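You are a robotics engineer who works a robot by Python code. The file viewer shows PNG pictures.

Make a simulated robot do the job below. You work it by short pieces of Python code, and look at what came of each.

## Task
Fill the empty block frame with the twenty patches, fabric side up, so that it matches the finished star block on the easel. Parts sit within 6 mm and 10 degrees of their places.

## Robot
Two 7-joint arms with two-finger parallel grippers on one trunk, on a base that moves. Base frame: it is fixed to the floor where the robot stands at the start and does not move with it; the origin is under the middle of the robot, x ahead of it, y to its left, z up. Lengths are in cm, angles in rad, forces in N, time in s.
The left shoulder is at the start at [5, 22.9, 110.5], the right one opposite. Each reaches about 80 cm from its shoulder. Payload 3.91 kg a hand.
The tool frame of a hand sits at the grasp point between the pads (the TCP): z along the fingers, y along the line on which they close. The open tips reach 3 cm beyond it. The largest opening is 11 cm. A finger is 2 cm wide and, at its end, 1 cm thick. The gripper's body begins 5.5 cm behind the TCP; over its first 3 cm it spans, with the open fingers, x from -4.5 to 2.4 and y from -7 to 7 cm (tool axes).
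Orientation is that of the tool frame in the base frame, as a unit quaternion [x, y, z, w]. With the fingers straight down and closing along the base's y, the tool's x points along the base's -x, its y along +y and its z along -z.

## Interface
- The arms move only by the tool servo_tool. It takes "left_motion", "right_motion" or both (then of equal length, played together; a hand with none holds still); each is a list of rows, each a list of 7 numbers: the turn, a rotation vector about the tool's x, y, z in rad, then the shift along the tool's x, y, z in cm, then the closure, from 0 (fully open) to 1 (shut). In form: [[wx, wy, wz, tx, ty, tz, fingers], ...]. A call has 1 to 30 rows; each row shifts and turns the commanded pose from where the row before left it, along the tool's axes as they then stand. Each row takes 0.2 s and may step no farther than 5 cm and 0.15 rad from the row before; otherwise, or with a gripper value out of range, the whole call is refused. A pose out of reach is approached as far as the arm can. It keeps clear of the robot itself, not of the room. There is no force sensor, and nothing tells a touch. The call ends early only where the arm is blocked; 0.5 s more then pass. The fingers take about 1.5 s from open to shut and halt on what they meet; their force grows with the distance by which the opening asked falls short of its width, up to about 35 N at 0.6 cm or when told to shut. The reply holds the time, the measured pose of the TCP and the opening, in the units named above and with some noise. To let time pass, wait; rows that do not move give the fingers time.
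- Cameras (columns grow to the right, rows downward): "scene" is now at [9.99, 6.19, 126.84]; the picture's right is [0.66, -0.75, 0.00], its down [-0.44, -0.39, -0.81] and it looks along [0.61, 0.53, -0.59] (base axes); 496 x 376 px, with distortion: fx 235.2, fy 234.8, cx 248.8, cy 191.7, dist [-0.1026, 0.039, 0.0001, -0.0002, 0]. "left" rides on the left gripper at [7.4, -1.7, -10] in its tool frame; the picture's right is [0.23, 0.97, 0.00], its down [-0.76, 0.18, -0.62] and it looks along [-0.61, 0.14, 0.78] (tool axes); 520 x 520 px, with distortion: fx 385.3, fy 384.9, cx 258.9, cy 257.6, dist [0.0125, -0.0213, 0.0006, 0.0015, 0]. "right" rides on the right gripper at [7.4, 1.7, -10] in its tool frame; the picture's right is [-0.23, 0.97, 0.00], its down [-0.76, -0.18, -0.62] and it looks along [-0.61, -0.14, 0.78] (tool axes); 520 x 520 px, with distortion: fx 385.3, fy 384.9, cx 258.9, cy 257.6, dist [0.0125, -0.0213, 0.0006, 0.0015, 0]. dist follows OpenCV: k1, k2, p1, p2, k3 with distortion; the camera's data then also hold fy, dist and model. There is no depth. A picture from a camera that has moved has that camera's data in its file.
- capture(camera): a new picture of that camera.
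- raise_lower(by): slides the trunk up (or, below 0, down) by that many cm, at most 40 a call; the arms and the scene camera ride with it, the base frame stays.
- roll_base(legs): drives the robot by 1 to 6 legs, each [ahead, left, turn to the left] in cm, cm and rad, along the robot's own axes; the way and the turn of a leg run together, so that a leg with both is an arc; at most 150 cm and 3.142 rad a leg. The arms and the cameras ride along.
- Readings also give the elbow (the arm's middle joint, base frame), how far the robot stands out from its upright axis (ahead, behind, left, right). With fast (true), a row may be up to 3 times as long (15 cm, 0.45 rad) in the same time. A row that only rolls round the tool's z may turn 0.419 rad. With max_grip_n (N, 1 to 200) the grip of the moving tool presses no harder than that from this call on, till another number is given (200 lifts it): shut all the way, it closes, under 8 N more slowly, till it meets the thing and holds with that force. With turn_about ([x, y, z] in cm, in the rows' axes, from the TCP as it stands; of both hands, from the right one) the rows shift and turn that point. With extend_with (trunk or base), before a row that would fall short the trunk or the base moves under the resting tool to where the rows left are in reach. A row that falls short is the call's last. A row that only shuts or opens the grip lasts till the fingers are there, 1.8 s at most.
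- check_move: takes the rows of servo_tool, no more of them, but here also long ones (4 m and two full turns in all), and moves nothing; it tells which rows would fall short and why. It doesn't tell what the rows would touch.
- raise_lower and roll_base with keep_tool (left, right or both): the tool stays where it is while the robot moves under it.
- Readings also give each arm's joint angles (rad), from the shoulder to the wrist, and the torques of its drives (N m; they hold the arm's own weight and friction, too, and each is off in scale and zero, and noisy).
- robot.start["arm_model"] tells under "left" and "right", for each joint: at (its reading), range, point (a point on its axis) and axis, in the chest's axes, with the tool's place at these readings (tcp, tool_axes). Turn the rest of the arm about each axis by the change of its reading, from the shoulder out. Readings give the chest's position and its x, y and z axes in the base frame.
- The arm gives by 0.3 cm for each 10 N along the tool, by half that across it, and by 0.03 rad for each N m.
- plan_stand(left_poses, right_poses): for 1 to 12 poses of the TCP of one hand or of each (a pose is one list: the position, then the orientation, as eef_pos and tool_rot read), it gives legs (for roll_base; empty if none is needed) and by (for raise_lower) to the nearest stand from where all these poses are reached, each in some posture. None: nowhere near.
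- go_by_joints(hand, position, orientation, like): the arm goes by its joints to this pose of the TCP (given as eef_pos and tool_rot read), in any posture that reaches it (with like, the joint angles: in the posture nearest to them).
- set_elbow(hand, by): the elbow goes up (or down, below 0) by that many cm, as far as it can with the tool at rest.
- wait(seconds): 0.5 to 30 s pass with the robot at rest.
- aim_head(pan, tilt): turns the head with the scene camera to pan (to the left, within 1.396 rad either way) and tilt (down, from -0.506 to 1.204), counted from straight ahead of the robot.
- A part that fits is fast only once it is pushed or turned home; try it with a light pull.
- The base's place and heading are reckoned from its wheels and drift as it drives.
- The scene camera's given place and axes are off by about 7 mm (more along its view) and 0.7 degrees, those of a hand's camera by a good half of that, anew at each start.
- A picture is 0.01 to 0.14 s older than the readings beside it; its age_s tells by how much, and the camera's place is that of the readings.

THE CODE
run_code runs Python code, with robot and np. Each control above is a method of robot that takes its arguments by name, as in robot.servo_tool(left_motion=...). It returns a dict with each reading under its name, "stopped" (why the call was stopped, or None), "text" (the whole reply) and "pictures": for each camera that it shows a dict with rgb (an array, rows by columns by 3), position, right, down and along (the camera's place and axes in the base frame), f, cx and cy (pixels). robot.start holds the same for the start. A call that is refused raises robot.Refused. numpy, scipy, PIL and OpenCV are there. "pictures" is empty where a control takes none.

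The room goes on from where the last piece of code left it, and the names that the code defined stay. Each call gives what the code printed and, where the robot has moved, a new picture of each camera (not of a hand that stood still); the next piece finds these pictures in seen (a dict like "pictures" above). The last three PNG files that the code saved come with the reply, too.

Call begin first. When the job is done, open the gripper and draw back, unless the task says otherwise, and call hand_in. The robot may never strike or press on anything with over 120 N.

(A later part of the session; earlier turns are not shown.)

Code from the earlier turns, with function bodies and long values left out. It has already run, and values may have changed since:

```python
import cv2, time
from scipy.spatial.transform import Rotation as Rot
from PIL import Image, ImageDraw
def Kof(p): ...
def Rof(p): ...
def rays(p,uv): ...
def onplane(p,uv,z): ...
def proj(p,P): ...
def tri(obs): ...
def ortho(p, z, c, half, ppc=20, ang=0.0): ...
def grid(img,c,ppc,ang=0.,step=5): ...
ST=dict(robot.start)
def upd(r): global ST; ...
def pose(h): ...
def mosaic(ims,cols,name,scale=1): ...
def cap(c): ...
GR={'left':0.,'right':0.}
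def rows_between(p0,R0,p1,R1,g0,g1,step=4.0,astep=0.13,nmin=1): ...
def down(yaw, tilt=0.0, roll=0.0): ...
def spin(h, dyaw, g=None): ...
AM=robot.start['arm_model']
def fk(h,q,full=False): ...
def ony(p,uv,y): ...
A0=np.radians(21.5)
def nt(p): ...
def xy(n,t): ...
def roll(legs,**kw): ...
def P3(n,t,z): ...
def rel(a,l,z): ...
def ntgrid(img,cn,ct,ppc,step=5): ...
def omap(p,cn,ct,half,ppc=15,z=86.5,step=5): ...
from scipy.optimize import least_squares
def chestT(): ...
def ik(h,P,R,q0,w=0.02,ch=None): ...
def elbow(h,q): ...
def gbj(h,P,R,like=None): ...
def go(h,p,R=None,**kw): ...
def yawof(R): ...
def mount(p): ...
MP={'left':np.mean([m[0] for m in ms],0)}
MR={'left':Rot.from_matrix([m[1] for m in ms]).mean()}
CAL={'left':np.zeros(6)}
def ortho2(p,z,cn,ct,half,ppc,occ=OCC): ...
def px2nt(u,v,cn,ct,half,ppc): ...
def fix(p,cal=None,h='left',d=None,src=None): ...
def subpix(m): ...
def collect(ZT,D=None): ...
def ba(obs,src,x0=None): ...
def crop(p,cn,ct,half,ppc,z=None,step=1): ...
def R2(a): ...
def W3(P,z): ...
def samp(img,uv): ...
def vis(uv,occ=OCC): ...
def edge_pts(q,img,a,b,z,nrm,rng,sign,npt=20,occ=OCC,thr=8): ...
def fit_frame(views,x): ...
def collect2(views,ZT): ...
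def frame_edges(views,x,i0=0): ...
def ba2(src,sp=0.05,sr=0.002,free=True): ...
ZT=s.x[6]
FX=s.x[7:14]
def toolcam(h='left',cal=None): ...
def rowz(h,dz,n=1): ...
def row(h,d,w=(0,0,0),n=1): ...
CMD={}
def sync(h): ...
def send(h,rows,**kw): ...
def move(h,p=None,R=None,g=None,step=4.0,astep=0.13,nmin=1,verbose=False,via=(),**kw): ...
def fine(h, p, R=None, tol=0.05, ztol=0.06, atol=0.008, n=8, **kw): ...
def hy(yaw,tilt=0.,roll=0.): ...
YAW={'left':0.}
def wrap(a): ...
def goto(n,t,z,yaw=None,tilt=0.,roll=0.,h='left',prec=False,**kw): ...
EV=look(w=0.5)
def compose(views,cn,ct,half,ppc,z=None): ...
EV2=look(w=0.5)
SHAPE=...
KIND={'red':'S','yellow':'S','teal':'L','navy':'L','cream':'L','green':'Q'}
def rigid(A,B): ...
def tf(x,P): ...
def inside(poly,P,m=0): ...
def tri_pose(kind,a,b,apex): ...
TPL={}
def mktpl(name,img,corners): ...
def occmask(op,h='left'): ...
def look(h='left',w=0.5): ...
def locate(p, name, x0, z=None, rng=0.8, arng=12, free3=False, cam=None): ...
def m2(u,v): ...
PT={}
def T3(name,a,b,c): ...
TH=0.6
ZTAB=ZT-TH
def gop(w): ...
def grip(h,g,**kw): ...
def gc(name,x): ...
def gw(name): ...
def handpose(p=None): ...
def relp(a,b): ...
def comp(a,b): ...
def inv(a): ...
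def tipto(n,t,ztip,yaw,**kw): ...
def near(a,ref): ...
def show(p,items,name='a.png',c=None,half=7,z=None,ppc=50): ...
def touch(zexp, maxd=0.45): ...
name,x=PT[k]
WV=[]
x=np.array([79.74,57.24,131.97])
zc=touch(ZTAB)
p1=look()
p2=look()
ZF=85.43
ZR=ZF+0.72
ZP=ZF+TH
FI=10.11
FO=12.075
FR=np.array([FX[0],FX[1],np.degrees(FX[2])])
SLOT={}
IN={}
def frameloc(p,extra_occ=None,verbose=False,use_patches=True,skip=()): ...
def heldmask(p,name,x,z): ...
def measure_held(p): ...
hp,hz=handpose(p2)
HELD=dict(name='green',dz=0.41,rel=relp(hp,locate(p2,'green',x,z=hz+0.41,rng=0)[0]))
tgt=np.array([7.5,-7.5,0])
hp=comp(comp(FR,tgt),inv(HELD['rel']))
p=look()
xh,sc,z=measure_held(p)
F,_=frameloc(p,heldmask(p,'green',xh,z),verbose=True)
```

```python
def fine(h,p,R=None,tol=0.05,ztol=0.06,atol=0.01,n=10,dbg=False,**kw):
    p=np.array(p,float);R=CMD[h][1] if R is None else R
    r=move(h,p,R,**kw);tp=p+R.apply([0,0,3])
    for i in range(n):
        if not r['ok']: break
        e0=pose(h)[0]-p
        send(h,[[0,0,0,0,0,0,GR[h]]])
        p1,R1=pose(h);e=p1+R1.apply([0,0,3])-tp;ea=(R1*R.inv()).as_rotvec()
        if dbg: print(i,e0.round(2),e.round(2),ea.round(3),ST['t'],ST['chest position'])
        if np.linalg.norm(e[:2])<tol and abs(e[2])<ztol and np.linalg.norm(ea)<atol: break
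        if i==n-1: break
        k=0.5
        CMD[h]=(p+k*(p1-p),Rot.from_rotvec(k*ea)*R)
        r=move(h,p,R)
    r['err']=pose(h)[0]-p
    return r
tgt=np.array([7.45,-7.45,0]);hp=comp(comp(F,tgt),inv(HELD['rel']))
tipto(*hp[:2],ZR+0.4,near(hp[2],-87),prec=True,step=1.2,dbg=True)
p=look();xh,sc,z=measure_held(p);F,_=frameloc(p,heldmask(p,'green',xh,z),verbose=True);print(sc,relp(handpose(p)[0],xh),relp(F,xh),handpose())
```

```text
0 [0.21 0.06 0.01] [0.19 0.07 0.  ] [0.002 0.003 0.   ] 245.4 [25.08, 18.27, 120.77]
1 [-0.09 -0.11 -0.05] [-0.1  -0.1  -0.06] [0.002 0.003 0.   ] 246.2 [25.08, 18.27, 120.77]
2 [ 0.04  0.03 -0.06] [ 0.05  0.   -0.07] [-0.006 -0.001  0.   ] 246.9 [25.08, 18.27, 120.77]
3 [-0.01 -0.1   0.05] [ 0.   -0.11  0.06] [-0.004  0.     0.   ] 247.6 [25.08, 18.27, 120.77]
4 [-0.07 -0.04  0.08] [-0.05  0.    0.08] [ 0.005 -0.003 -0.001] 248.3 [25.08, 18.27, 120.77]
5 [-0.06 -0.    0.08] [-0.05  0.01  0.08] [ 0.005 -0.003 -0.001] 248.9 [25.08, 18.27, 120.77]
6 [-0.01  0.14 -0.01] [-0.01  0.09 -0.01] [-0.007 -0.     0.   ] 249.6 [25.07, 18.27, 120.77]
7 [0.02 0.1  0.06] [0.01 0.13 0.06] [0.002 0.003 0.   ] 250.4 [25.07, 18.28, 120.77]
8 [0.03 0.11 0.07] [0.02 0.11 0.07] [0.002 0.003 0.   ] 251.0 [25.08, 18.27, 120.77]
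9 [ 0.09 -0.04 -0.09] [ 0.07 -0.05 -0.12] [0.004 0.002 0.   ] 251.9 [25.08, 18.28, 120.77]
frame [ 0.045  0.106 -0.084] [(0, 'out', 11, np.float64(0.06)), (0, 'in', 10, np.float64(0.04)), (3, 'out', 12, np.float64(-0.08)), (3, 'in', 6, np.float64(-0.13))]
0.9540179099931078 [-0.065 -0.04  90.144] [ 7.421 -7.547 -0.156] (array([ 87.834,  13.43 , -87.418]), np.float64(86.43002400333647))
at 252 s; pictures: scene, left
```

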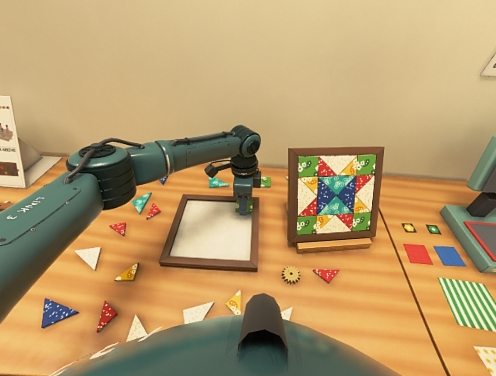

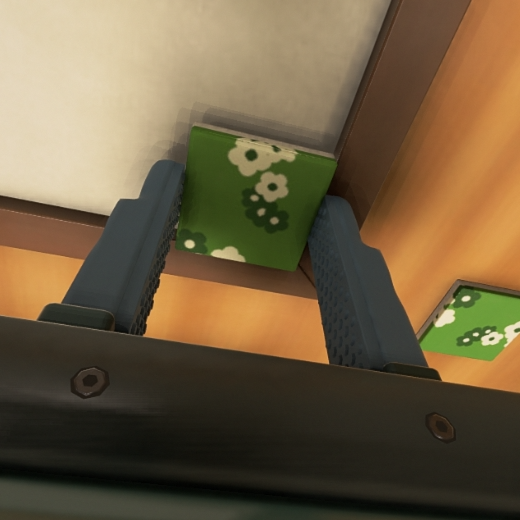

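```python
def fine(h,p,R=None,tol=0.07,ztol=0.08,atol=0.012,n=12,dbg=False,**kw):
    p=np.array(p,float);R=CMD[h][1] if R is None else R
    r=move(h,p,R,**kw);tp=p+R.apply([0,0,3]);last=None
    for i in range(n):
        if not r['ok']: break
        p1,R1=pose(h);e=p1+R1.apply([0,0,3])-tp;ea=(R1*R.inv()).as_rotvec()
        if dbg: print(i,e.round(2),ea.round(3))
        rl=1+max(0,i-5)*0.12
        if np.linalg.norm(e[:2])<tol*rl and abs(e[2])<ztol*rl and np.linalg.norm(ea)<atol*rl: break
        if i==n-1: break
        k=0.4
        CMD[h]=(p+k*e,Rot.from_rotvec(0.25*ea)*R)
        r=move(h,p,R)
    r['err']=pose(h)[0]-p
    return r
tipto(*hp[:2],ZR+0.07,near(hp[2],-87),prec=True,step=1.2,dbg=True)
p=look();xh,sc,z=measure_held(p);F,_=frameloc(p,heldmask(p,'green',xh,z),verbose=True);print(sc,relp(handpose(p)[0],xh),relp(F,xh),handpose(),ST['left_joint torques'])
grip('left',gop(5.6))
p1=look();y=locate(p1,'green',xh,z=ZP,rng=0.5,arng=3);print(relp(F,y[0]),y[1:],locate(p1,'green',y[0],z=ZP,rng=0,free3=True))
tipto(*hp[:2],ZR+3,None,step=1.5,g=gop(7))
```

```text
0 [ 0.01 -0.13  0.04] [-0.001 -0.002 -0.004]
1 [ 0.01 -0.13  0.04] [-0.001 -0.002 -0.007]
2 [ 0.04 -0.14  0.03] [ 0.    -0.007  0.   ]
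3 [ 0.04 -0.14  0.03] [ 0.    -0.007  0.   ]
4 [ 0.04 -0.13  0.04] [-0.001 -0.009  0.002]
5 [-0.09  0.08 -0.03] [ 0.002 -0.001 -0.001]
6 [-0.11  0.1  -0.03] [ 0.003  0.001 -0.001]
7 [-0.11  0.09 -0.03] [ 0.002  0.003 -0.001]
8 [-0.1   0.09 -0.02] [ 0.002  0.003 -0.001]
9 [-0.09  0.09 -0.02] [-0.003 -0.001  0.003]
10 [-0.08  0.09 -0.03] [-0.002  0.001  0.003]
11 [-0.07  0.08 -0.02] [-0.002  0.001  0.003]
frame [-0.073  0.084 -0.099] [(0, 'out', 12, np.float64(-0.07)), (0, 'in', 9, np.float64(-0.08)), (3, 'out', 12, np.float64(-0.06)), (3, 'in', 6, np.float64(-0.12))]
0.9530128353765891 [-0.068 -0.041 90.181] [ 7.494 -7.453  0.054] (array([ 87.783,  13.502, -87.26 ]), np.float64(86.22000599730121)) [16.65, -1.93, 5.33, 0.52, -0.12, 0.8, 0.12]
[ 7.497 -7.445  0.304] (0.952975061274344, np.float64(1.0)) (array([87.719, 13.688,  3.087,  0.214, -0.011, -0.008]), 0.9683573215464116, np.float64(1.0))
at 259 s; pictures: scene, left
```

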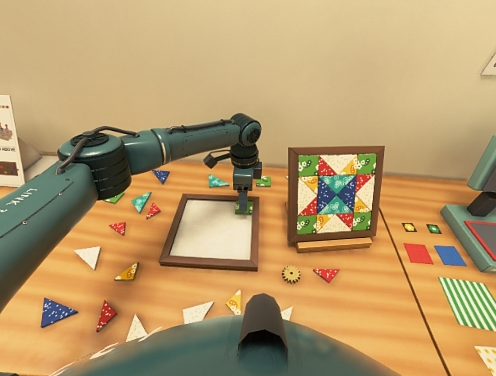

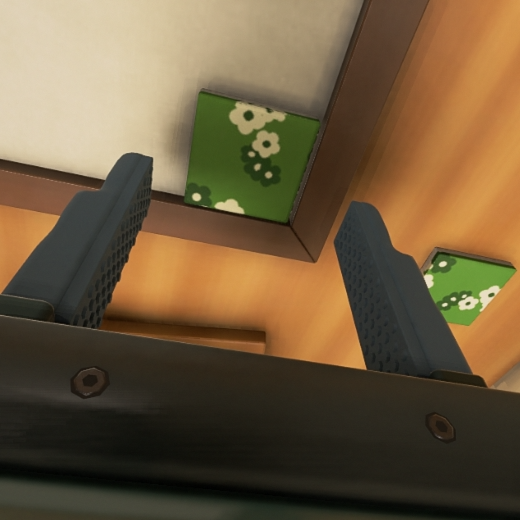

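```python
def fine(h,p,R=None,tol=0.06,ztol=0.07,atol=0.014,n=14,dbg=False,**kw):
    p=np.array(p,float);R=CMD[h][1] if R is None else R
    r=move(h,p,R,**kw);tp=p+R.apply([0,0,3])
    for i in range(n):
        if not r['ok']: break
        p1,R1=pose(h);e=p1+R1.apply([0,0,3])-tp;ea=(R1*R.inv()).as_rotvec()
        if dbg: print(i,e.round(2),ea.round(3))
        rl=1+max(0,i-6)*0.12
        if np.linalg.norm(e[:2])<tol*rl and abs(e[2])<ztol*rl and np.linalg.norm(ea)<atol*rl: break
        if i==n-1: break
        pc,Rc=CMD[h];k=0.35
        Rc=Rot.from_rotvec(0.25*ea)*Rot.from_rotvec((Rc*R.inv()).as_rotvec())*R if i==0 else Rc
        CMD[h]=(pc+k*e,Rc)
        Rd=Rot.from_rotvec(np.r_[np.random.uniform(-.005,.005,2),0])*R
        r=move(h,tp-Rd.apply([0,0,3]),Rd)
    r['err']=pose(h)[0]-p
    return r
p=look();F,_=frameloc(p,verbose=True);y=locate(p,'green',y[0],z=ZP,rng=0.5,arng=3)[0];print(relp(F,y));IN['green_FR']=relp(F,y)
grip('left',1.0)
tipto(*y[:2],ZP+0.4,None,prec=True,step=1.2,dbg=True)
pc,Rc=CMD['left']
move('left',pc+[0,0,-0.6],step=0.4);print(handpose(),ST['left_joint torques'])
d=R2(np.radians(FR[2])+A0)@[0.25,-0.25]
move('left',CMD['left'][0]+np.r_[d,0],nmin=2);print(handpose(),ST['left_joint torques'])
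move('left',CMD['left'][0]+[0,0,3],step=1.5,nmin=2);grip('left',gop(7))
p=look();F,m=frameloc(p,verbose=True,skip=['green_FR']);y=locate(p,'green',y,z=ZP,rng=0.5,arng=3)[0];print(relp(F,y));IN['green_FR']=relp(F,y)
```

```text
frame [0.207 0.293 0.196] [(0, 'out', 11, np.float64(0.15)), (0, 'in', 10, np.float64(0.36)), (3, 'out', 15, np.float64(-0.3)), (3, 'in', 9, np.float64(-0.24))]
[ 7.329 -7.539  0.169]
0 [ 0.29 -0.05  0.03] [ 0.     0.    -0.002]
1 [ 0.03 -0.09 -0.13] [ 0.     0.    -0.001]
2 [ 0.03 -0.08 -0.13] [ 0.     0.    -0.001]
3 [-0.07  0.2  -0.06] [ 0.     0.    -0.001]
4 [-0.    0.04 -0.11] [ 0.     0.    -0.001]
5 [-0.    0.05 -0.12] [ 0.     0.    -0.001]
6 [0.05 0.   0.12] [ 0.     0.    -0.001]
7 [0.06 0.   0.13] [ 0.     0.    -0.001]
8 [0.08 0.11 0.01] [ 0.     0.    -0.001]
9 [0.08 0.1  0.  ] [ 0.     0.    -0.001]
10 [-0.04 -0.12 -0.07] [-0.003  0.007 -0.001]
11 [-0.05 -0.16 -0.09] [-0.002  0.001  0.   ]
12 [-0.   -0.11  0.03] [0. 0. 0.]
13 [-0.   -0.1   0.04] [0. 0. 0.]
(array([ 88.025,  13.725, -87.418]), np.float64(86.12007801014133)) [14.96, -1.04, 4.41, 0.06, -0.25, 0.56, 0.25]
(array([ 88.145,  13.66 , -87.418]), np.float64(86.20010801350169)) [14.89, -2.2, 4.67, 0.28, -0.22, 1.36, 0.17]
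frame [0.029 0.179 0.173] [(0, 'out', 8, np.float64(0.01)), (0, 'in', 9, np.float64(0.1)), (3, 'out', 15, np.float64(-0.2))]
[ 7.502 -7.583  0.235]
at 275 s; pictures: scene
```

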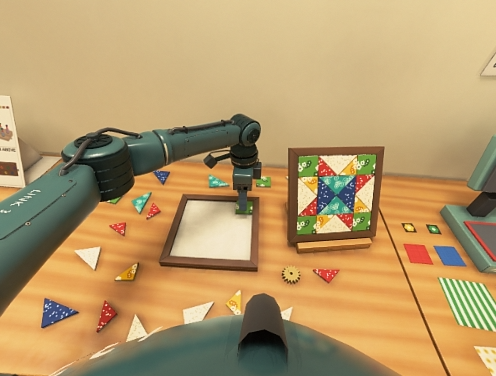

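```python
base=CMD['left'];res=[];rs=np.random.RandomState(0)
for i in range(14):
    d=rs.uniform(-0.4,0.4,3)
    move('left',base[0]+d,base[1]);p=look()
    pc=dict(p);pc['tp'],pc['tr']=CMD['left']
    o=[locate(p,'green',y,z=ZP,rng=0.4 if j==0 else 0,arng=0,cam=c)[0] for j,c in enumerate([fix(p),fix(p,src='cam'),fix(pc)])]
    q=ST['left_joint angles'];c,Rc=chestT();P_,R_=fk('left',q)
    res.append(np.r_[o[0],o[1],o[2]]);print(res[-1].round(2),(p['tp']-CMD['left'][0]).round(2),(Rc@P_+c-p['tp']).round(2),q)
print(np.std(res,0))
```

```text
[87.81 13.63  3.38 87.9  13.44  3.37 87.8  13.55  3.36] [-0.01  0.09  0.02] [0.15 0.   0.12] [1.419, 0.133, -1.637, 0.878, 1.515, -1.412, -0.768]
[87.88 13.55  3.38 87.81 13.45  3.3  87.85 13.48  3.35] [ 0.01  0.08 -0.01] [0.04 0.03 0.01] [1.417, 0.133, -1.637, 0.885, 1.513, -1.412, -0.761]
[87.94 13.58  3.35 87.85 13.42  3.22 87.85 13.5   3.32] [0.06 0.11 0.02] [-0.03 -0.05 -0.02] [1.421, 0.143, -1.635, 0.894, 1.515, -1.417, -0.763]
[87.89 13.59  3.39 87.86 13.33  3.29 87.93 13.46  3.3 ] [-0.06  0.08 -0.08] [0.06 0.09 0.06] [1.415, 0.145, -1.637, 0.897, 1.51, -1.41, -0.759]
[87.87 13.42  3.36 87.87 13.42  3.21 87.85 13.44  3.31] [ 0.04 -0.03 -0.05] [0.02 0.1  0.06] [1.408, 0.134, -1.635, 0.873, 1.508, -1.405, -0.773]
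[87.92 13.62  3.43 87.81 13.36  3.38 87.92 13.47  3.38] [-0.03  0.14 -0.03] [0.07 0.02 0.14] [1.419, 0.148, -1.632, 0.925, 1.506, -1.417, -0.735]
[87.98 13.47  3.36 87.97 13.32  3.3  87.94 13.47  3.33] [ 0.06  0.02 -0.  ] [-0.07  0.06 -0.04] [1.417, 0.134, -1.627, 0.876, 1.508, -1.419, -0.771]
[87.89 13.5   3.38 87.89 13.6   3.3  87.91 13.51  3.35] [-0.01 -0.01  0.01] [0.   0.11 0.02] [1.415, 0.127, -1.627, 0.873, 1.506, -1.419, -0.766]
[87.97 13.39  3.32 87.84 13.42  3.33 87.9  13.48  3.34] [ 0.09 -0.03  0.08] [-0.05  0.11 -0.03] [1.407, 0.148, -1.63, 0.909, 1.499, -1.41, -0.75]
[87.95 13.43  3.4  88.08 13.37  3.3  87.92 13.52  3.36] [ 0.08 -0.08 -0.04] [-0.13  0.08  0.02] [1.408, 0.12, -1.625, 0.859, 1.503, -1.415, -0.775]
[87.92 13.45  3.3  87.76 13.34  3.33 87.91 13.5   3.29] [ 0.04 -0.03  0.04] [-0.02  0.16 -0.08] [1.408, 0.147, -1.625, 0.902, 1.497, -1.415, -0.756]
[87.95 13.57  3.39 87.75 13.47  3.29 87.85 13.49  3.35] [ 0.07  0.11 -0.01] [-0.04 -0.04 -0.05] [1.408, 0.126, -1.621, 0.883, 1.497, -1.419, -0.756]
[87.87 13.49  3.36 87.79 13.48  3.29 87.88 13.5   3.35] [-0.   -0.01  0.01] [0.04 0.02 0.05] [1.414, 0.134, -1.618, 0.885, 1.499, -1.424, -0.763]
[87.86 13.67  3.42 87.84 13.37  3.33 87.86 13.5   3.38] [-0.04  0.14 -0.07] [ 0.07 -0.04  0.1 ] [1.407, 0.126, -1.62, 0.873, 1.496, -1.419, -0.766]
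[0.047 0.085 0.034 0.083 0.071 0.045 0.039 0.027 0.027]
at 289 s; pictures: scene
```

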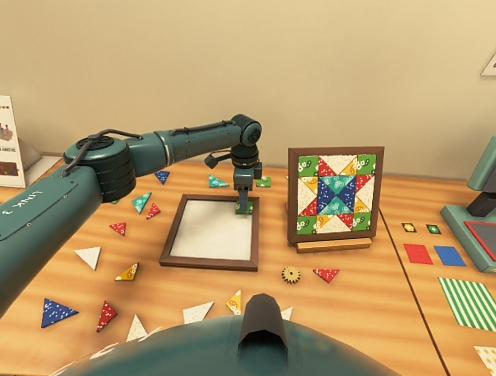

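```python
KAV={'left':1,'right':1};FREE=[True];LOG=[]
def sync(h): CMD[h]=pose(h);KAV[h]=1
def send(h,rows,**kw):
    for i in range(0,len(rows),30):
        ch=rows[i:i+30];r=upd(robot.servo_tool(**{h+'_motion':ch},**kw));GR[h]=ch[-1][6]
        p,R=CMD[h];p00=p
        for w in ch: p=p+R.apply(w[3:6]);R=R*Rot.from_rotvec(w[:3])
        CMD[h]=(p,R)
        extra=[l for l in r['text'].split('\n') if not l.startswith(('left_','right_','chest','head','robot x','stands','trunk tr','t:','left joints allow','right joints allow'))]
        r['ok']=True
        if extra: print(extra)
        if r['stopped'] or any('reach' in l or 'short' in l for l in extra):
            sync(h);r['ok']=False;print('  at',nt(pose(h)[0]),pose(h)[0][2],ST[h+'_joint angles']);break
        pm,Rm=pose(h);e=pm-p;ea=(Rm*R.inv()).as_rotvec()
        if FREE[0] and np.linalg.norm(p-p00)>0.3 and np.linalg.norm(e)<0.6 and np.linalg.norm(ea)<0.03:
            KAV[h]+=1;g=max(1/KAV[h],0.02);LOG.append(np.r_[nt(p),p[2],e,ea])
            CMD[h]=(p+g*e,Rot.from_rotvec(g*ea)*R)
    return r
def settle(h='left',n=16):
    p,R=CMD[h]
    for i in range(n): move(h,p+rs.uniform(-0.5,0.5,3)+[0,0,0.5],R)
    move(h,p,R)
def look(h='left',w=0.5):
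    if w: upd(robot.wait(seconds=w))
    p=cap(h);p['op']=ST[h+'_opening'];p['occ']=occmask(p['op']) if h=='left' else None
    p['mp'],p['mr']=p['tp'],p['tr'];p['tp'],p['tr']=CMD[h]
    return p
def handpose(p=None):
    P,R=CMD['left'] if p is None else (p['tp'],p['tr'])
    tip=P+R.apply([0,0,3]);return np.r_[nt(tip),wrap(np.degrees(yawof(R)-A0))],tip[2]
def meas_tip():
    P,R=pose('left');return (P+R.apply([0,0,3]))[2]
tipto(80,30,ZR+5,-87,g=0.);settle(n=30)
C2=[]
c0=np.array([80.,44.])
for yaw,zt,tilt,back in [(-87,3,0,0),(-170,3,0,0),(-130,9,0,2),(-40,9,0,2),(0,3,0,0),(0,9,0.35,0),(45,14,0,3),(90,3,0,0),(120,9,0,2),(60,8,0.35,0),(-60,8,0.35,0),(0,8,-0.25,3)]:
    y_=np.radians(yaw);pp=c0-back*np.array([np.cos(y_),np.sin(y_)])
    r=goto(*pp,ZTAB+zt+3+abs(tilt),yaw,tilt)
    if r['ok']: C2.append(look())
for (n_,t_,z_),yaw,tilt in [((74,24,102),0,0),((80,22,102),-80,0.0),((80,22,102),-170,0),((80,23,104),60,0),((80,23,108),0,0.35),((74,27,92),0,0),((84,27,92),-90,0),((76,16,92),-180,0)]:
    r=goto(n_,t_,z_,yaw,tilt)
    if r['ok']: C2.append(look())
L=np.array(LOG);print(L[-20:].round(3),L[:,3:].std(0))
```

```text
[[ 79.541  29.993  94.8    -0.043  -0.068  -0.11   -0.004  -0.008  -0.001]
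 [ 79.909  30.188  94.569  -0.114  -0.024   0.021  -0.002  -0.002   0.001]
 [ 80.061  30.002  94.14   -0.094  -0.056  -0.03   -0.002  -0.002   0.001]
 [ 80.     44.     90.05   -0.027   0.082  -0.11   -0.005  -0.004   0.002]
 [ 81.286  45.532  96.05    0.098  -0.005  -0.06   -0.002  -0.004   0.007]
 [ 78.468  45.286  96.05   -0.111  -0.133   0.04   -0.      0.     -0.001]
 [ 80.     44.     90.05   -0.017  -0.008   0.03   -0.003   0.004   0.005]
 [ 80.     44.     96.4     0.003  -0.038   0.04   -0.002  -0.001  -0.005]
 [ 77.879  41.879 101.05   -0.041   0.023   0.05    0.001  -0.004  -0.   ]
 [ 80.     44.     90.05    0.063  -0.028  -0.03   -0.003  -0.001   0.002]
 [ 81.     42.268  96.05   -0.103   0.007  -0.05   -0.003  -0.001   0.004]
 [ 80.     44.     95.4    -0.007   0.052  -0.06   -0.004  -0.003  -0.002]
 [ 77.     44.     95.3     0.034  -0.129   0.02   -0.003   0.002   0.001]
 [ 74.     24.    102.     -0.055  -0.081   0.02    0.002   0.002   0.001]
 [ 80.     22.    102.      0.1    -0.139   0.01   -0.002   0.005   0.002]
 [ 80.     22.938 103.875  -0.027   0.028  -0.135  -0.002   0.006   0.002]
 [ 80.     23.    108.      0.136   0.      0.07    0.003   0.005   0.004]
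 [ 74.     27.     92.      0.015  -0.052  -0.07   -0.005   0.003   0.003]
 [ 84.     27.     92.      0.01   -0.117  -0.09    0.      0.007  -0.003]
 [ 76.     16.     92.     -0.008  -0.061  -0.02    0.002   0.002   0.003]] [0.07  0.066 0.063 0.003 0.004 0.002]
at 369 s; pictures: scene, left
```

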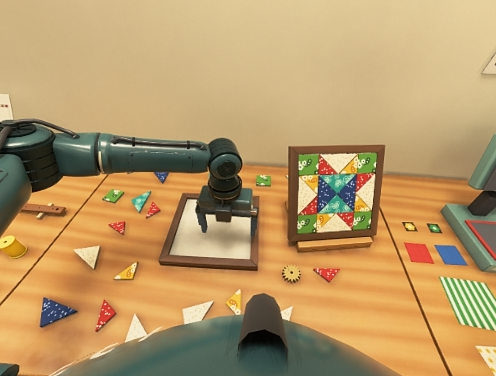

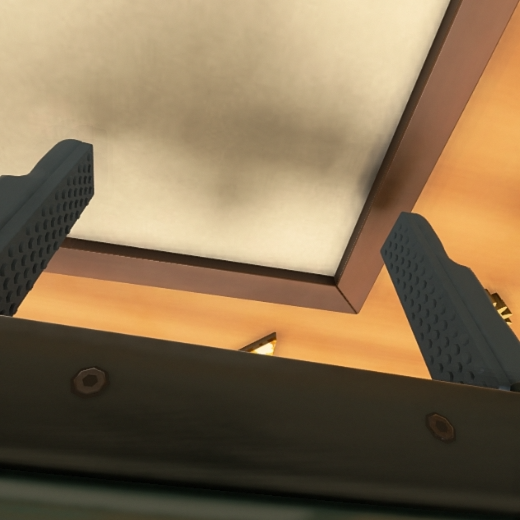

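```python
VV=C2
obs2,X2=collect2(VV,ZT);print(len(obs2),np.bincount([o[0] for o in obs2]))
used=sorted(set(o[1] for o in obs2));X2=X2[used];obs2=[(i,used.index(k),uv) for i,k,uv in obs2]
FE=frame_edges(VV,FX);print(len(FE))
oi=np.array([o[0] for o in obs2]);ok_=np.array([o[1] for o in obs2]);ouv=np.array([o[2] for o in obs2])
s=ba2('tcp',sp=0.03,sr=0.0012);print(s.x[:14].round(4),s.cost);D=s.x[14+X2.size:].reshape(-1,6);print(np.c_[D[:,:3],D[:,3:]*100].round(2))
print(CAL['left'],ZT,FX)
print(np.sqrt(np.diag(np.linalg.inv(s.jac.T@s.jac)))[:14].round(4))
```

```text
151 [ 5  6 10 16 10 15 22  7 16 13 14 13  0  0  0  3  1]
45
[ 0.004  0.26   0.41  -0.003 -0.003 -0.01  84.683 79.987 20.549  0.049 10.112 85.461 86.197 12.076] 478.21472554749397
[[ 0.05  0.04 -0.09  0.19 -0.06 -0.02]
 [-0.02 -0.01 -0.04 -0.09  0.18  0.05]
 [ 0.07  0.02  0.    0.12 -0.04  0.08]
 [-0.02  0.02 -0.05  0.28  0.17 -0.22]
 [ 0.05  0.05 -0.06  0.01  0.06  0.25]
 [ 0.04  0.   -0.01 -0.03 -0.19 -0.29]
 [ 0.05  0.03  0.07  0.06 -0.04 -0.05]
 [ 0.01  0.06 -0.08  0.02 -0.11  0.07]
 [ 0.01 -0.   -0.03 -0.04 -0.14  0.15]
 [ 0.01  0.03 -0.01  0.14 -0.06  0.06]
 [ 0.02 -0.01 -0.02 -0.14 -0.09 -0.09]
 [ 0.02 -0.01 -0.03 -0.13  0.07 -0.07]
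 [-0.04 -0.01  0.01 -0.06  0.15  0.07]
 [ 0.04 -0.05  0.01 -0.2  -0.09  0.01]
 [-0.04 -0.07  0.03 -0.3   0.16 -0.2 ]
 [-0.05  0.   -0.06 -0.1   0.2  -0.38]
 [ 0.02 -0.02 -0.06 -0.09 -0.1   0.02]
 [ 0.01 -0.   -0.   -0.03  0.03 -0.13]
 [-0.1  -0.18 -0.05  0.01  0.26 -0.01]
 [-0.05 -0.03  0.05 -0.06  0.16  0.06]]
[ 0.017  0.257  0.396 -0.003 -0.003 -0.01 ] 84.65047988455358 [79.955 20.551  0.052 10.11  85.457 86.174 12.075]
[0.025 0.02  0.063 0.001 0.001 0.001 0.061 0.019 0.019 0.001 0.013 0.06  0.06  0.015]
at 369 s; pictures: none, as the robot has not moved
```

```python
CAL['left']=s.x[:6];ZT=s.x[6]-0.02;ZTAB=ZT-TH;FX=s.x[7:14];FR=np.array([FX[0],FX[1],np.degrees(FX[2])]);ZF=85.44;ZR=ZF+0.73;ZP=ZF+TH
BV=[]
goto(80,25,102,-90)
for a in [(88,52,104,0,0),(88,36,104,0,0),(88,20,104,-20,0),(88,16,112,-50,-0.1),(90,16,114,-75,-0.25)]:
    r=goto(*a)
    if r['ok']: BV.append(look())
compose(BV,100,20,(15,45),18).save('a.png')
mosaic([np.rot90(p['rgb'],2) for p in BV[-2:]],2,'b.png',1.6)
```

```text
at 383 s; pictures: scene, left, a.png, b.png
```

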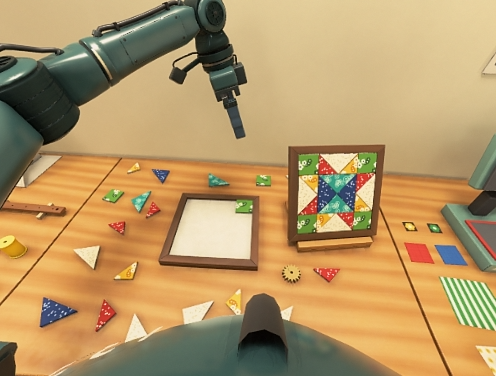

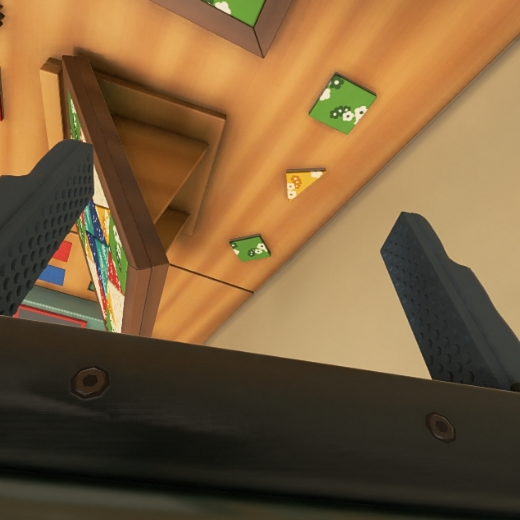

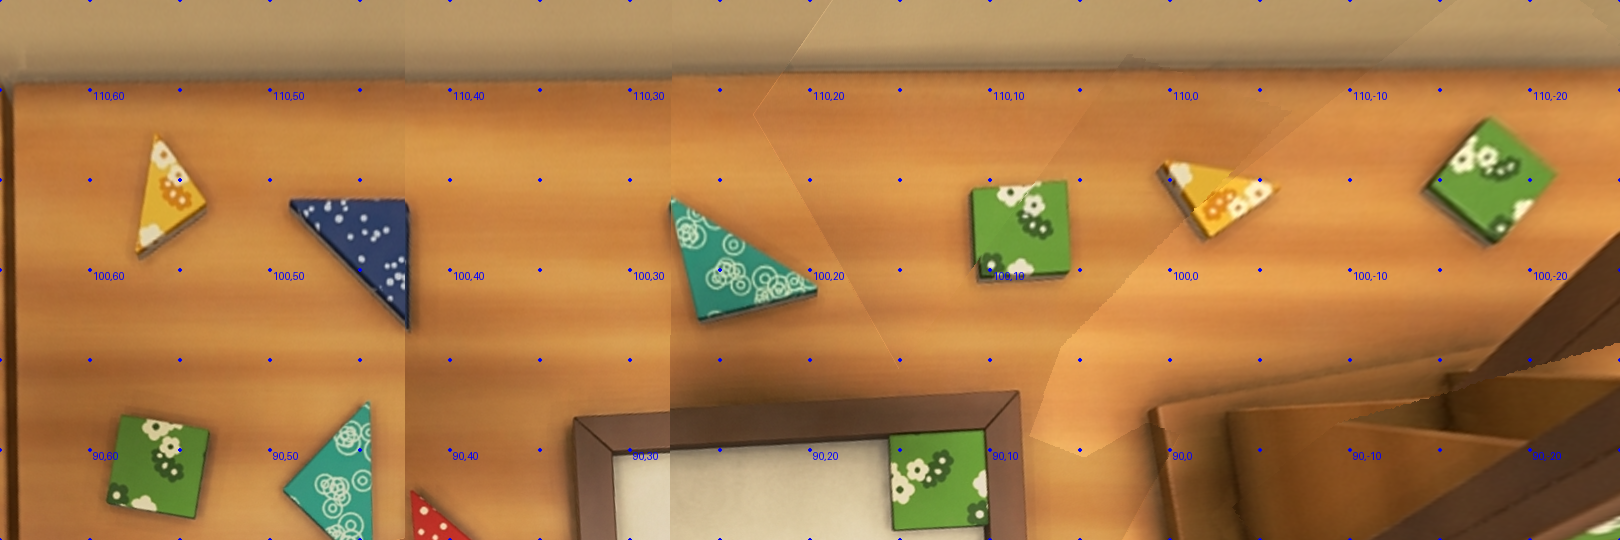

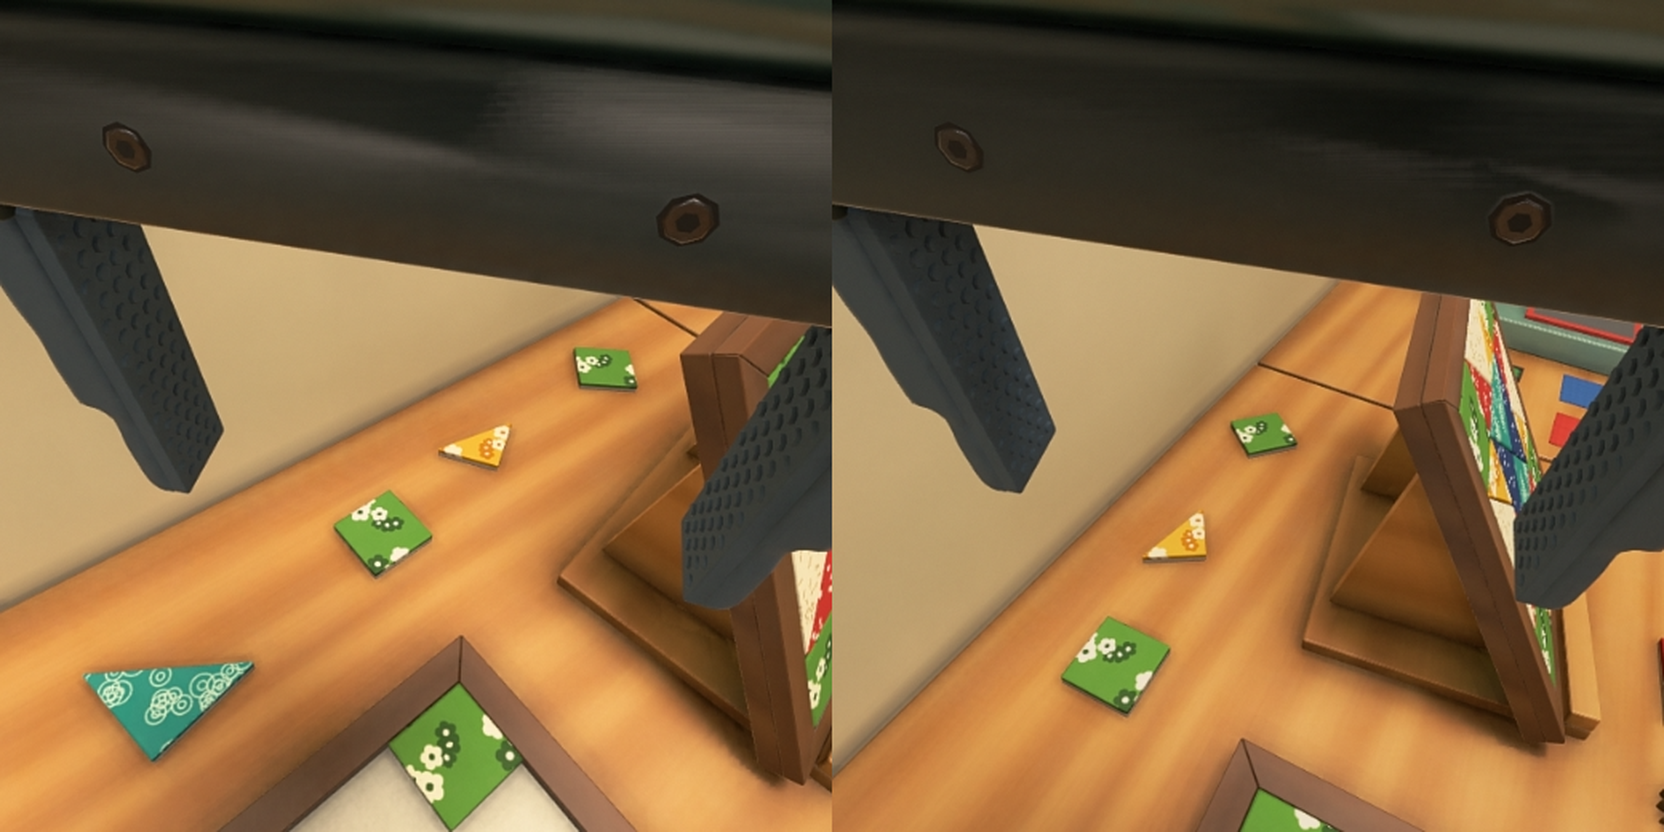

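```python
def m3(u,v): return np.array([115-v/18,65-u/18])
PT['yellow4']=T3('yellow',m3(156,133),m3(136,254),m3(206,203));PT['navy2']=T3('navy',m3(290,200),m3(409,326),m3(409,199))
PT['teal2']=T3('teal',m3(671,198),m3(818,289),m3(697,319));PT['yellow3']=T3('yellow',m3(1167,161),m3(1281,187),m3(1211,236))
PT['green3']=['green',np.array([102.3,8.3,-86.])];PT['green4']=['green',np.array([105,-17.8,-40.])]
for k in ['yellow4','navy2','teal2','yellow3','green3','green4']:
    name,x=PT[k];out=[locate(p,name,x) for p in BV if vis(proj(fix(p),W3(tf(x,TPL[name]['P']),ZT))).mean()>0.8]
    print(k,[(o[0].round(2).tolist(),round(o[1],2)) for o in out]);PT[k][1]=max(out,key=lambda o:o[1])[0]
def r2(u,v,sc=1.6): return (519-((u+.5)/sc-.5),519-((v+.5)/sc-.5))
def tn(obs):
    X,e=tri([(fix(p),uv) for p,uv in obs]);return np.r_[nt(X),X[2]].round(2),np.round(e,2)
a,b=BV[-2],BV[-1]
print('top left back',tn([(a,r2(681,355)),(b,r2(1395-832,409))]))
print('top left front',tn([(a,r2(742,352)),(b,r2(1441-832,401)),(EV2,r2(282,470,2))]))
print('base back left',tn([(a,r2(558,578)),(b,r2(1304-832,638))]))
print('fin back',tn([(a,r2(602,549)),(b,r2(1330-832,598))]))
print('bottom left front',tn([(a,r2(801,784)),(b,r2(1564-832,741)),(EV2,r2(314,1030,2)),(EV,r2(358,741,2))]))
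print('bottom right front',tn([(EV2,r2(737,887,2)),(EV,r2(789,640,2))]))
# easel front plane from three points
A_=tri([(fix(a),r2(742,352)),(fix(b),r2(1441-832,401)),(fix(EV2),r2(282,470,2))])[0];B_=tri([(fix(b),r2(1564-832,741)),(fix(EV2),r2(314,1030,2)),(fix(EV),r2(358,741,2))])[0]
print(np.linalg.norm(A_-B_))
q=fix(EV2);uv=np.array([r2(282,470,2),r2(669,480,2),r2(737,887,2),r2(314,1030,2)])
ok,rv,tv=cv2.solvePnP(np.array([[0,0,0],[24.15,0,0],[24.15,24.15,0],[0,24.15,0]]),uv,Kof(q),np.array(q['dist']))
Pc=Rot.from_rotvec(rv.ravel()).apply([[0,0,0],[24.15,0,0],[24.15,24.15,0],[0,24.15,0]])+tv.ravel();EW=Pc@Rof(q)+q['position'];print(np.c_[nt(EW),EW[:,2]])
print('base back right',nt(onplane(fix(b),[r2(1356-832,457)],85)))
```

```text
yellow4 [([104.39, 56.94, -99.24], 0.97)]
navy2 [([100.54, 45.53, -45.17], 0.99), ([100.37, 45.91, -45.13], 0.98)]
teal2 [([101.63, 23.64, 148.96], 0.97), ([101.5, 23.58, 148.85], 0.98)]
yellow3 [([105.32, -2.89, 169.81], 0.95), ([105.32, -2.65, 169.7], 0.95)]
green3 [([102.54, 8.13, -87.01], 0.98), ([102.33, 8.19, -87.05], 0.98), ([102.35, 8.4, -87.1], 0.99)]
green4 [([105.17, -18.0, -40.27], 0.95), ([105.13, -17.73, -40.37], 0.94)]
top left back (array([ 89.97,   2.32, 105.91]), array([0.02, 0.02]))
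top left front (array([ 88.11,   2.39, 107.14]), array([0.27, 0.12, 0.19]))
base back left (array([92.37,  0.84, 84.64]), array([0.08, 0.08]))
fin back (array([92.11, -3.08, 84.74]), array([0., 0.]))
bottom left front (array([76.36,  0.45, 86.44]), array([0.11, 0.02, 0.14, 0.04]))
bottom right front (array([ 79.63, -22.22,  87.19]), array([0.01, 0.01]))
23.904180487454223
[[ 88.422   2.558 106.95 ]
 [ 92.661 -21.217 106.964]
 [ 80.861 -23.333  85.999]
 [ 76.623   0.442  85.985]]
base back right [[ 95.901 -18.546]]
at 383 s; pictures: none, as the robot has not moved
```

```python
goto(78,28,106,-90)
r=goto(72,16,100,-175,-0.6);B1=look();print(ST['left_joint angles'],ST['chest position'],ST['robot x, y, heading'])
Image.fromarray(np.rot90(B1['rgb'],2)).resize((1040,1040),Image.LANCZOS).save('a.png')
RB=cap('right');print(nt(pose('right')[0]),pose('right')[0])
```

```text
[1.414, 0.4, -1.489, 1.375, 1.965, -1.841, -2.005] [24.98, 18.17, 120.48] [25.17, 18.84, 0.371]
[ 52.153 -33.796] [ 60.91 -12.33 108.02]
at 388 s; pictures: scene, left, a.png
```

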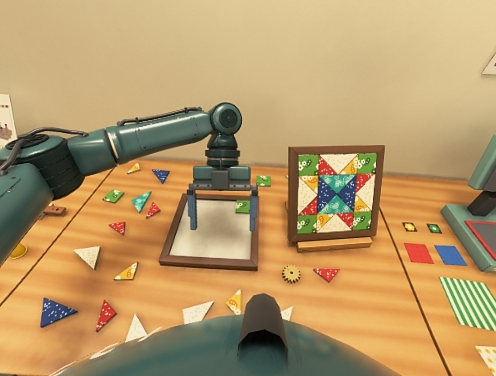

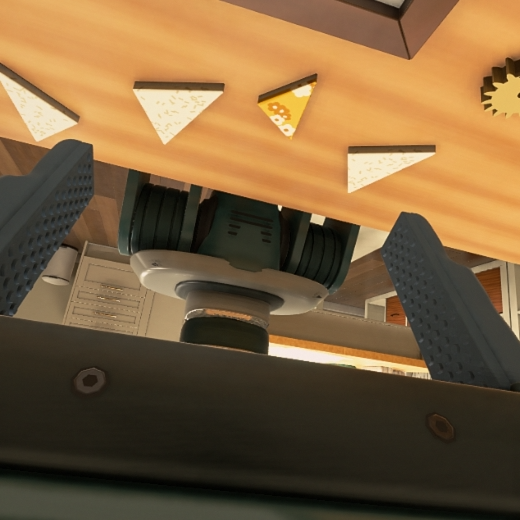

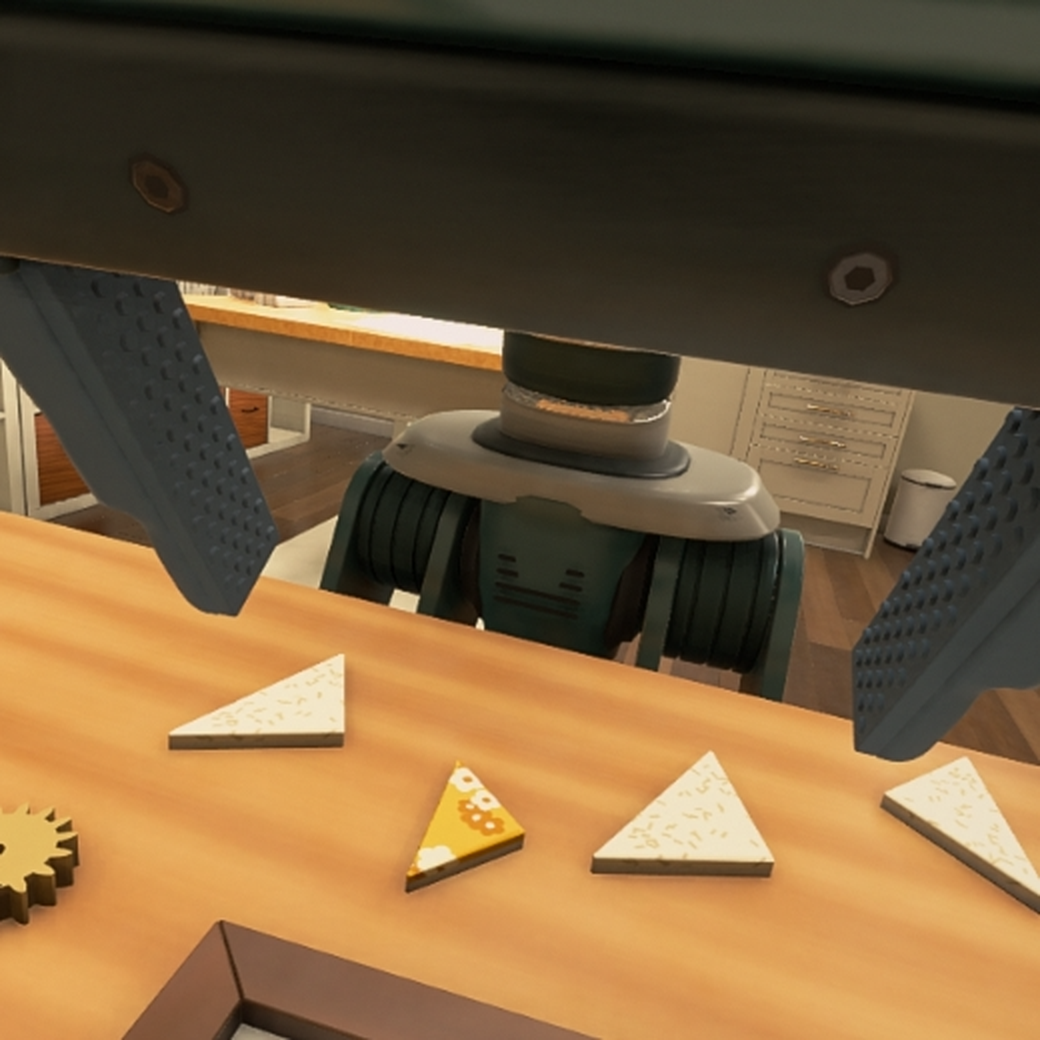

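```python
q=fix(B1)
def onn(q,uv,n):
    d=rays(q,uv);o=q['position'];k=(n-nt(o)[0])/nt(d)[:,0];P=o+d*k[:,None];return np.c_[nt(P),P[:,2]]
print(onn(q,[r2(u,v,2) for u,v in [(383,458),(780,525),(803,540),(360,475),(502,350),(682,370),(785,700)]],28))
print(onn(q,[r2(u,v,2) for u,v in [(560,510),(540,630)]],36))
# collision model in (n,t,z)
E0=np.array([76.6,0.45,86.0]);Eu=np.array([80.86,-23.33,86.0])-E0;Ev=np.array([88.4,2.55,107.0])-E0
Eu/=np.linalg.norm(Eu);Ev/=np.linalg.norm(Ev);Ew=np.cross(Eu,Ev);Ew*=np.sign(Ew[0])
def boxd(P,c,ax,hs):
    d=np.abs((P-c)@np.array(ax).T)-hs;return np.linalg.norm(np.maximum(d,0),axis=1)+np.minimum(d.max(1),0)
Eh=np.array([-Eu[1],Eu[0],0]);Eh*=np.sign(Eh[0])
def obst(P):
    d1=boxd(P,E0+Eu*12.07+Ev*12.07+Ew*1.15,[Eu,Ev,Ew],np.array([12.1,12.1,1.15]))
    d2=boxd(P,np.array([86,-10.6,84.5]),[Eu,Eh,[0,0,1]],np.array([10.2,8.6,0.7]))
    fa=np.array([92.1,-3.1,84.7]);fb=E0+Eu*5+Ev*17+Ew*2.3;fd=(fb-fa);Lf=np.linalg.norm(fd);fd/=Lf;fn=np.cross(Eu,fd);fn*=np.sign(fn[0])
    d3=boxd(P,(fa+fb)/2+Eu*6.5-fn*2,[Eu,fd,fn],np.array([7,Lf/2,2]))
    d4=110.7-P[:,0];d5=boxd(P,np.array([80,20.5,85.1]),np.eye(3),np.array([12.6,12.6,1.1]))
    d6=P[:,2]-84.06
    return np.c_[d1,d2,d3,d4,d5,d6]
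HS_=[([x,y,-6.8],1.6) for x in(-3,0.9) for y in(-5.5,-2.7,0,2.7,5.5)]+[([-1,y,-10],3.3) for y in(-2.5,2.5)]+[([0,0,-13],4),([0,0,-19],5.5),([8.7,-2,-11.7],3.0),([5,-1,-13],2),([0,0,-3],2.2),([0,0,-0.5],1.6)]
HSP=np.array([h[0] for h in HS_]);HSR=np.array([h[1] for h in HS_])
def arm_nt(h,q,base):
    P,R,pts,_=fk(h,q,True);Rb=Rot.from_euler('z',base[2]).as_matrix();c=np.array([base[0],base[1],base[3]])
    sh,el,wr=pts[1],pts[3],pts[5];hp=HSP*[1,1 if h=='left' else -1,1]
    S=np.r_[[sh+(el-sh)*f for f in(0,.33,.66,1)],[el+(wr-el)*f for f in np.linspace(.12,.88,7)],P+hp@R.T]
    return Rb@P+c,Rb@R,S@Rb.T+c,np.r_[6.5,5,5,5.5,[4.5]*7,HSR]
def solve(h,tip,base,q0,Rdes=None,wt=0.3,clear=3.5,freebase=None):
    lo,hi=np.array(AM[h]['range']).T;lo=lo+0.12;hi=hi-0.12;lo[3]=0.3
    fb=[] if freebase is None else list(freebase)
    def unpack(x):
        b=np.array(base,float)
        for j,i in enumerate(fb): b[i]=x[7+j]
        return x[:7],b
    def f(x):
        q,b=unpack(x);P,R,S,rad=arm_nt(h,q,b);d=obst(S)-rad[:,None];cl=np.full(d.shape,clear);cl[-2:]=0.3;cl[:,5]=np.minimum(cl[:,5],2.)
        o=np.zeros(0) if Rdes is None else 30*Rot.from_matrix(Rdes.T@R).as_rotvec()
        return np.r_[10*(P+3*R[:,2]-tip),np.maximum(cl-d,0).ravel(),wt*R[:2,2]*5,o,0.02*(q-q0)]
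    l=np.r_[lo,[freebase[i][0] for i in fb]];u=np.r_[hi,[freebase[i][1] for i in fb]]
    x0=np.clip(np.r_[q0,[base[i] for i in fb]],l+1e-3,u-1e-3)
    s=least_squares(f,x0,bounds=(l,u),max_nfev=60);q,b=unpack(s.x);P,R,S,rad=arm_nt(h,q,b);d=obst(S)-rad[:,None]
    return dict(q=q,base=b,err=np.linalg.norm(P+3*R[:,2]-tip),clear=d[:-2].min(0),tilt=np.degrees(np.arccos(-R[2,2])),dirz=np.degrees(np.arctan2(R[1,2],R[0,2])),R=R,S=S,cost=s.cost,xdir=R[:,0])
def pr(r): print('q',r['q'].round(2),'base',r['base'].round(2),'err %.2f tilt %.0f dir %.0f cost %.1f'%(r['err'],r['tilt'],r['dirz'],r['cost']),'clear',r['clear'].round(1),'camside',r['xdir'].round(2))
t0=time.time()
for n0,psi in [(30.3,0),(33,0),(30,-0.6),(29,-0.9),(29,-1.2)]:
    print('n0',n0,'psi',psi)
    for q7 in(-1.5,0,1.5):
        pr(solve('left',np.array([104.5,-17.,84.7]),[n0,0,psi,112],np.array([1.5,0.5,-1.6,0.6,1.5,-0.9,q7]),freebase={1:(-10,40),3:(108,127)}))
print(time.time()-t0)
```

```text
[[28.    -7.333 88.686]
 [28.    23.316 89.724]
 [28.    25.053 88.988]
 [28.    -9.23  86.895]
 [28.     1.429 98.565]
 [28.    14.551 99.201]
 [28.    26.654 76.619]]
[[36.     9.13  89.834]
 [36.     9.037 81.154]]
n0 30.3 psi 0
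q [ 1.34 -0.28 -1.57  0.52  0.39 -0.88  1.72] base [ 30.3 -10.    0.  108. ] err 0.25 tilt 60 dir 2 cost 200.5 clear [-5.3 -0.6 -3.7 10.6 10.9 -1. ] camside [-0.45 -0.4  -0.8 ]
q [ 1.34 -0.28 -1.57  0.52  0.39 -0.88  1.72] base [ 30.3 -10.    0.  108. ] err 0.25 tilt 60 dir 2 cost 200.5 clear [-5.3 -0.6 -3.7 10.6 10.9 -1. ] camside [-0.45 -0.4  -0.8 ]
q [ 1.33 -0.28 -1.57  0.52  0.38 -0.88  1.71] base [ 30.3  -10.     0.   108.01] err 0.25 tilt 60 dir 2 cost 200.5 clear [-5.3 -0.6 -3.7 10.6 10.9 -1. ] camside [-0.45 -0.4  -0.8 ]
n0 33 psi 0
q [ 1.3   0.01 -1.39  0.44  2.34 -0.71 -2.88] base [ 33. -10.   0. 108.] err 0.24 tilt 64 dir -63 cost 63.0 clear [-1.8  1.   1.1  1.6  6.  -1.5] camside [0.9  0.43 0.04]
q [ 1.33 -0.   -1.5   0.4   2.5  -0.72  1.07] base [ 33. -10.   0. 108.] err 0.25 tilt 64 dir -64 cost 63.5 clear [-1.9  0.1  1.2  2.7  5.8 -1.8] camside [-0.46 -0.59  0.67]
q [ 1.33 -0.   -1.5   0.4   2.5  -0.72  1.07] base [ 33. -10.   0. 108.] err 0.25 tilt 64 dir -64 cost 63.5 clear [-1.9  0.1  1.2  2.7  5.8 -1.8] camside [-0.46 -0.59  0.67]
n0 30 psi -0.6
q [ 1.51  0.49 -2.45  0.63  2.59 -0.78 -1.73] base [ 30.   -10.    -0.6  122.82] err 0.10 tilt 19 dir -63 cost 21.8 clear [-0.   6.4  3.3  1.  17.7  6.8] camside [ 0.53  0.83 -0.17]
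q [ 1.51  0.5  -2.45  0.59  2.68 -0.83  0.36] base [ 30.   -10.    -0.6  121.93] err 0.09 tilt 20 dir -71 cost 25.2 clear [-0.1  8.8  0.8  2.5 18.5  6.4] camside [-0.99 -0.07 -0.09]
q [ 1.51  0.49 -2.45  0.61  2.59 -0.81  0.88] base [ 30.   -10.    -0.6  122.41] err 0.09 tilt 18 dir -64 cost 25.0 clear [ 0.   7.3  2.7  0.8 18.7  6.7] camside [-0.88 -0.47  0.01]
n0 29 psi -0.9
q [ 1.5   0.94 -2.45  0.88  2.47 -0.63 -1.68] base [ 29.  -10.   -0.9 127. ] err 0.04 tilt 16 dir -62 cost 8.5 clear [ 1.5  6.6  3.4  0.8 18.3  7. ] camside [ 0.53  0.84 -0.14]
q [ 1.58  0.87 -2.45  0.95  2.18 -0.62 -2.88] base [ 29.    -5.51  -0.9  124.87] err 0.06 tilt 17 dir -43 cost 29.0 clear [ 0.6  7.   4.1 -2.1 19.1  7.3] camside [ 0.85 -0.45  0.28]
q [ 1.48  0.87 -2.45  0.78  2.41 -0.75  0.77] base [ 29.  -10.   -0.9 127. ] err 0.02 tilt 10 dir -56 cost 10.6 clear [ 1.1  8.8  2.2  1.3 20.   7.7] camside [-0.96 -0.26 -0.06]
n0 29 psi -1.2
q [ 1.54  1.3  -2.45  1.04  2.37 -0.54 -1.58] base [ 29.    -2.79  -1.2  127.  ] err 0.03 tilt 18 dir -64 cost 6.4 clear [ 2.   6.4  3.3  0.9 17.7  6.7] camside [ 0.53  0.83 -0.17]
q [ 1.54  1.3  -2.45  1.04  2.37 -0.54 -1.58] base [ 29.    -2.79  -1.2  127.  ] err 0.03 tilt 18 dir -64 cost 6.4 clear [ 2.   6.4  3.3  0.9 17.7  6.7] camside [ 0.53  0.83 -0.17]
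q [ 1.56  1.3  -2.45  1.    2.1  -0.76  0.89] base [ 29.    -8.32  -1.2  127.  ] err 0.01 tilt 6 dir -21 cost 8.5 clear [ 0.9  9.5  2.5  1.7 21.1  8.4] camside [-0.98 -0.18 -0.09]
5.0188820362091064
at 388 s; pictures: none, as the robot has not moved
```

```python
goto(70,40,102,-90)
sync('right');YAW['right']=wrap(np.degrees(yawof(pose('right')[1])-A0));print(YAW,ST['right_joint angles'])
MP['right']=np.array([7.36,1.72,-10.]);p=cap('right');MR['right']=Rot.from_matrix(np.diag([1,-1,1])@MR['left'].as_matrix()@np.diag([-1,1,1]));print(MR['right'].as_matrix(),mount(p));CAL['right']=np.zeros(6)
RV=[]
for a in [(64,-36,110,0,-0.3),(70,-26,118,-15,-0.3),(78,-38,118,25,-0.2)]:
    r=goto(*a,h='right');print(ST['right_joint angles'])
    if r['ok']: RV.append(look('right'))
upd(robot.aim_head(pan=-0.45,tilt=0.6));SC=cap('scene')
mosaic([np.rot90(p['rgb'],2) for p in RV]+[SC['rgb']],2,'a.png',1.6)
```

```text
{'left': -90, 'right': np.float64(-65.56728878602956)} [1.941, 1.962, -1.593, 2.269, -1.26, 1.871, -1.616]
[[-0.227 -0.762 -0.607]
 [ 0.974 -0.178 -0.141]
 [-0.001 -0.623  0.782]] (array([ 7.375,  1.742, -9.899]), array([[-0.228, -0.761, -0.608],
       [ 0.974, -0.179, -0.141],
       [-0.002, -0.624,  0.782]]))
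[1.819, 1.742, -1.496, 2.155, -1.553, 1.583, -2.731]
[1.89, 1.253, -1.365, 2.04, -1.513, 1.834, -2.112]
['right hand out of reach, approached as far as the arm can: row 5 (row 5: joint 7 at its end (1 is at the shoulder); short by 1.7 cm and 0.087 rad)']
  at [ 75.791 -34.605] 117.97 [1.817, 1.248, -1.361, 1.609, -1.504, 1.785, -3.007]
move right at [ 75.791 -34.605] 117.97 err [-3.3    2.349 -0.03 ] ang 0.196 open 10.99
[1.817, 1.248, -1.361, 1.609, -1.504, 1.785, -3.007]
at 398 s; pictures: scene, right, left, a.png
```

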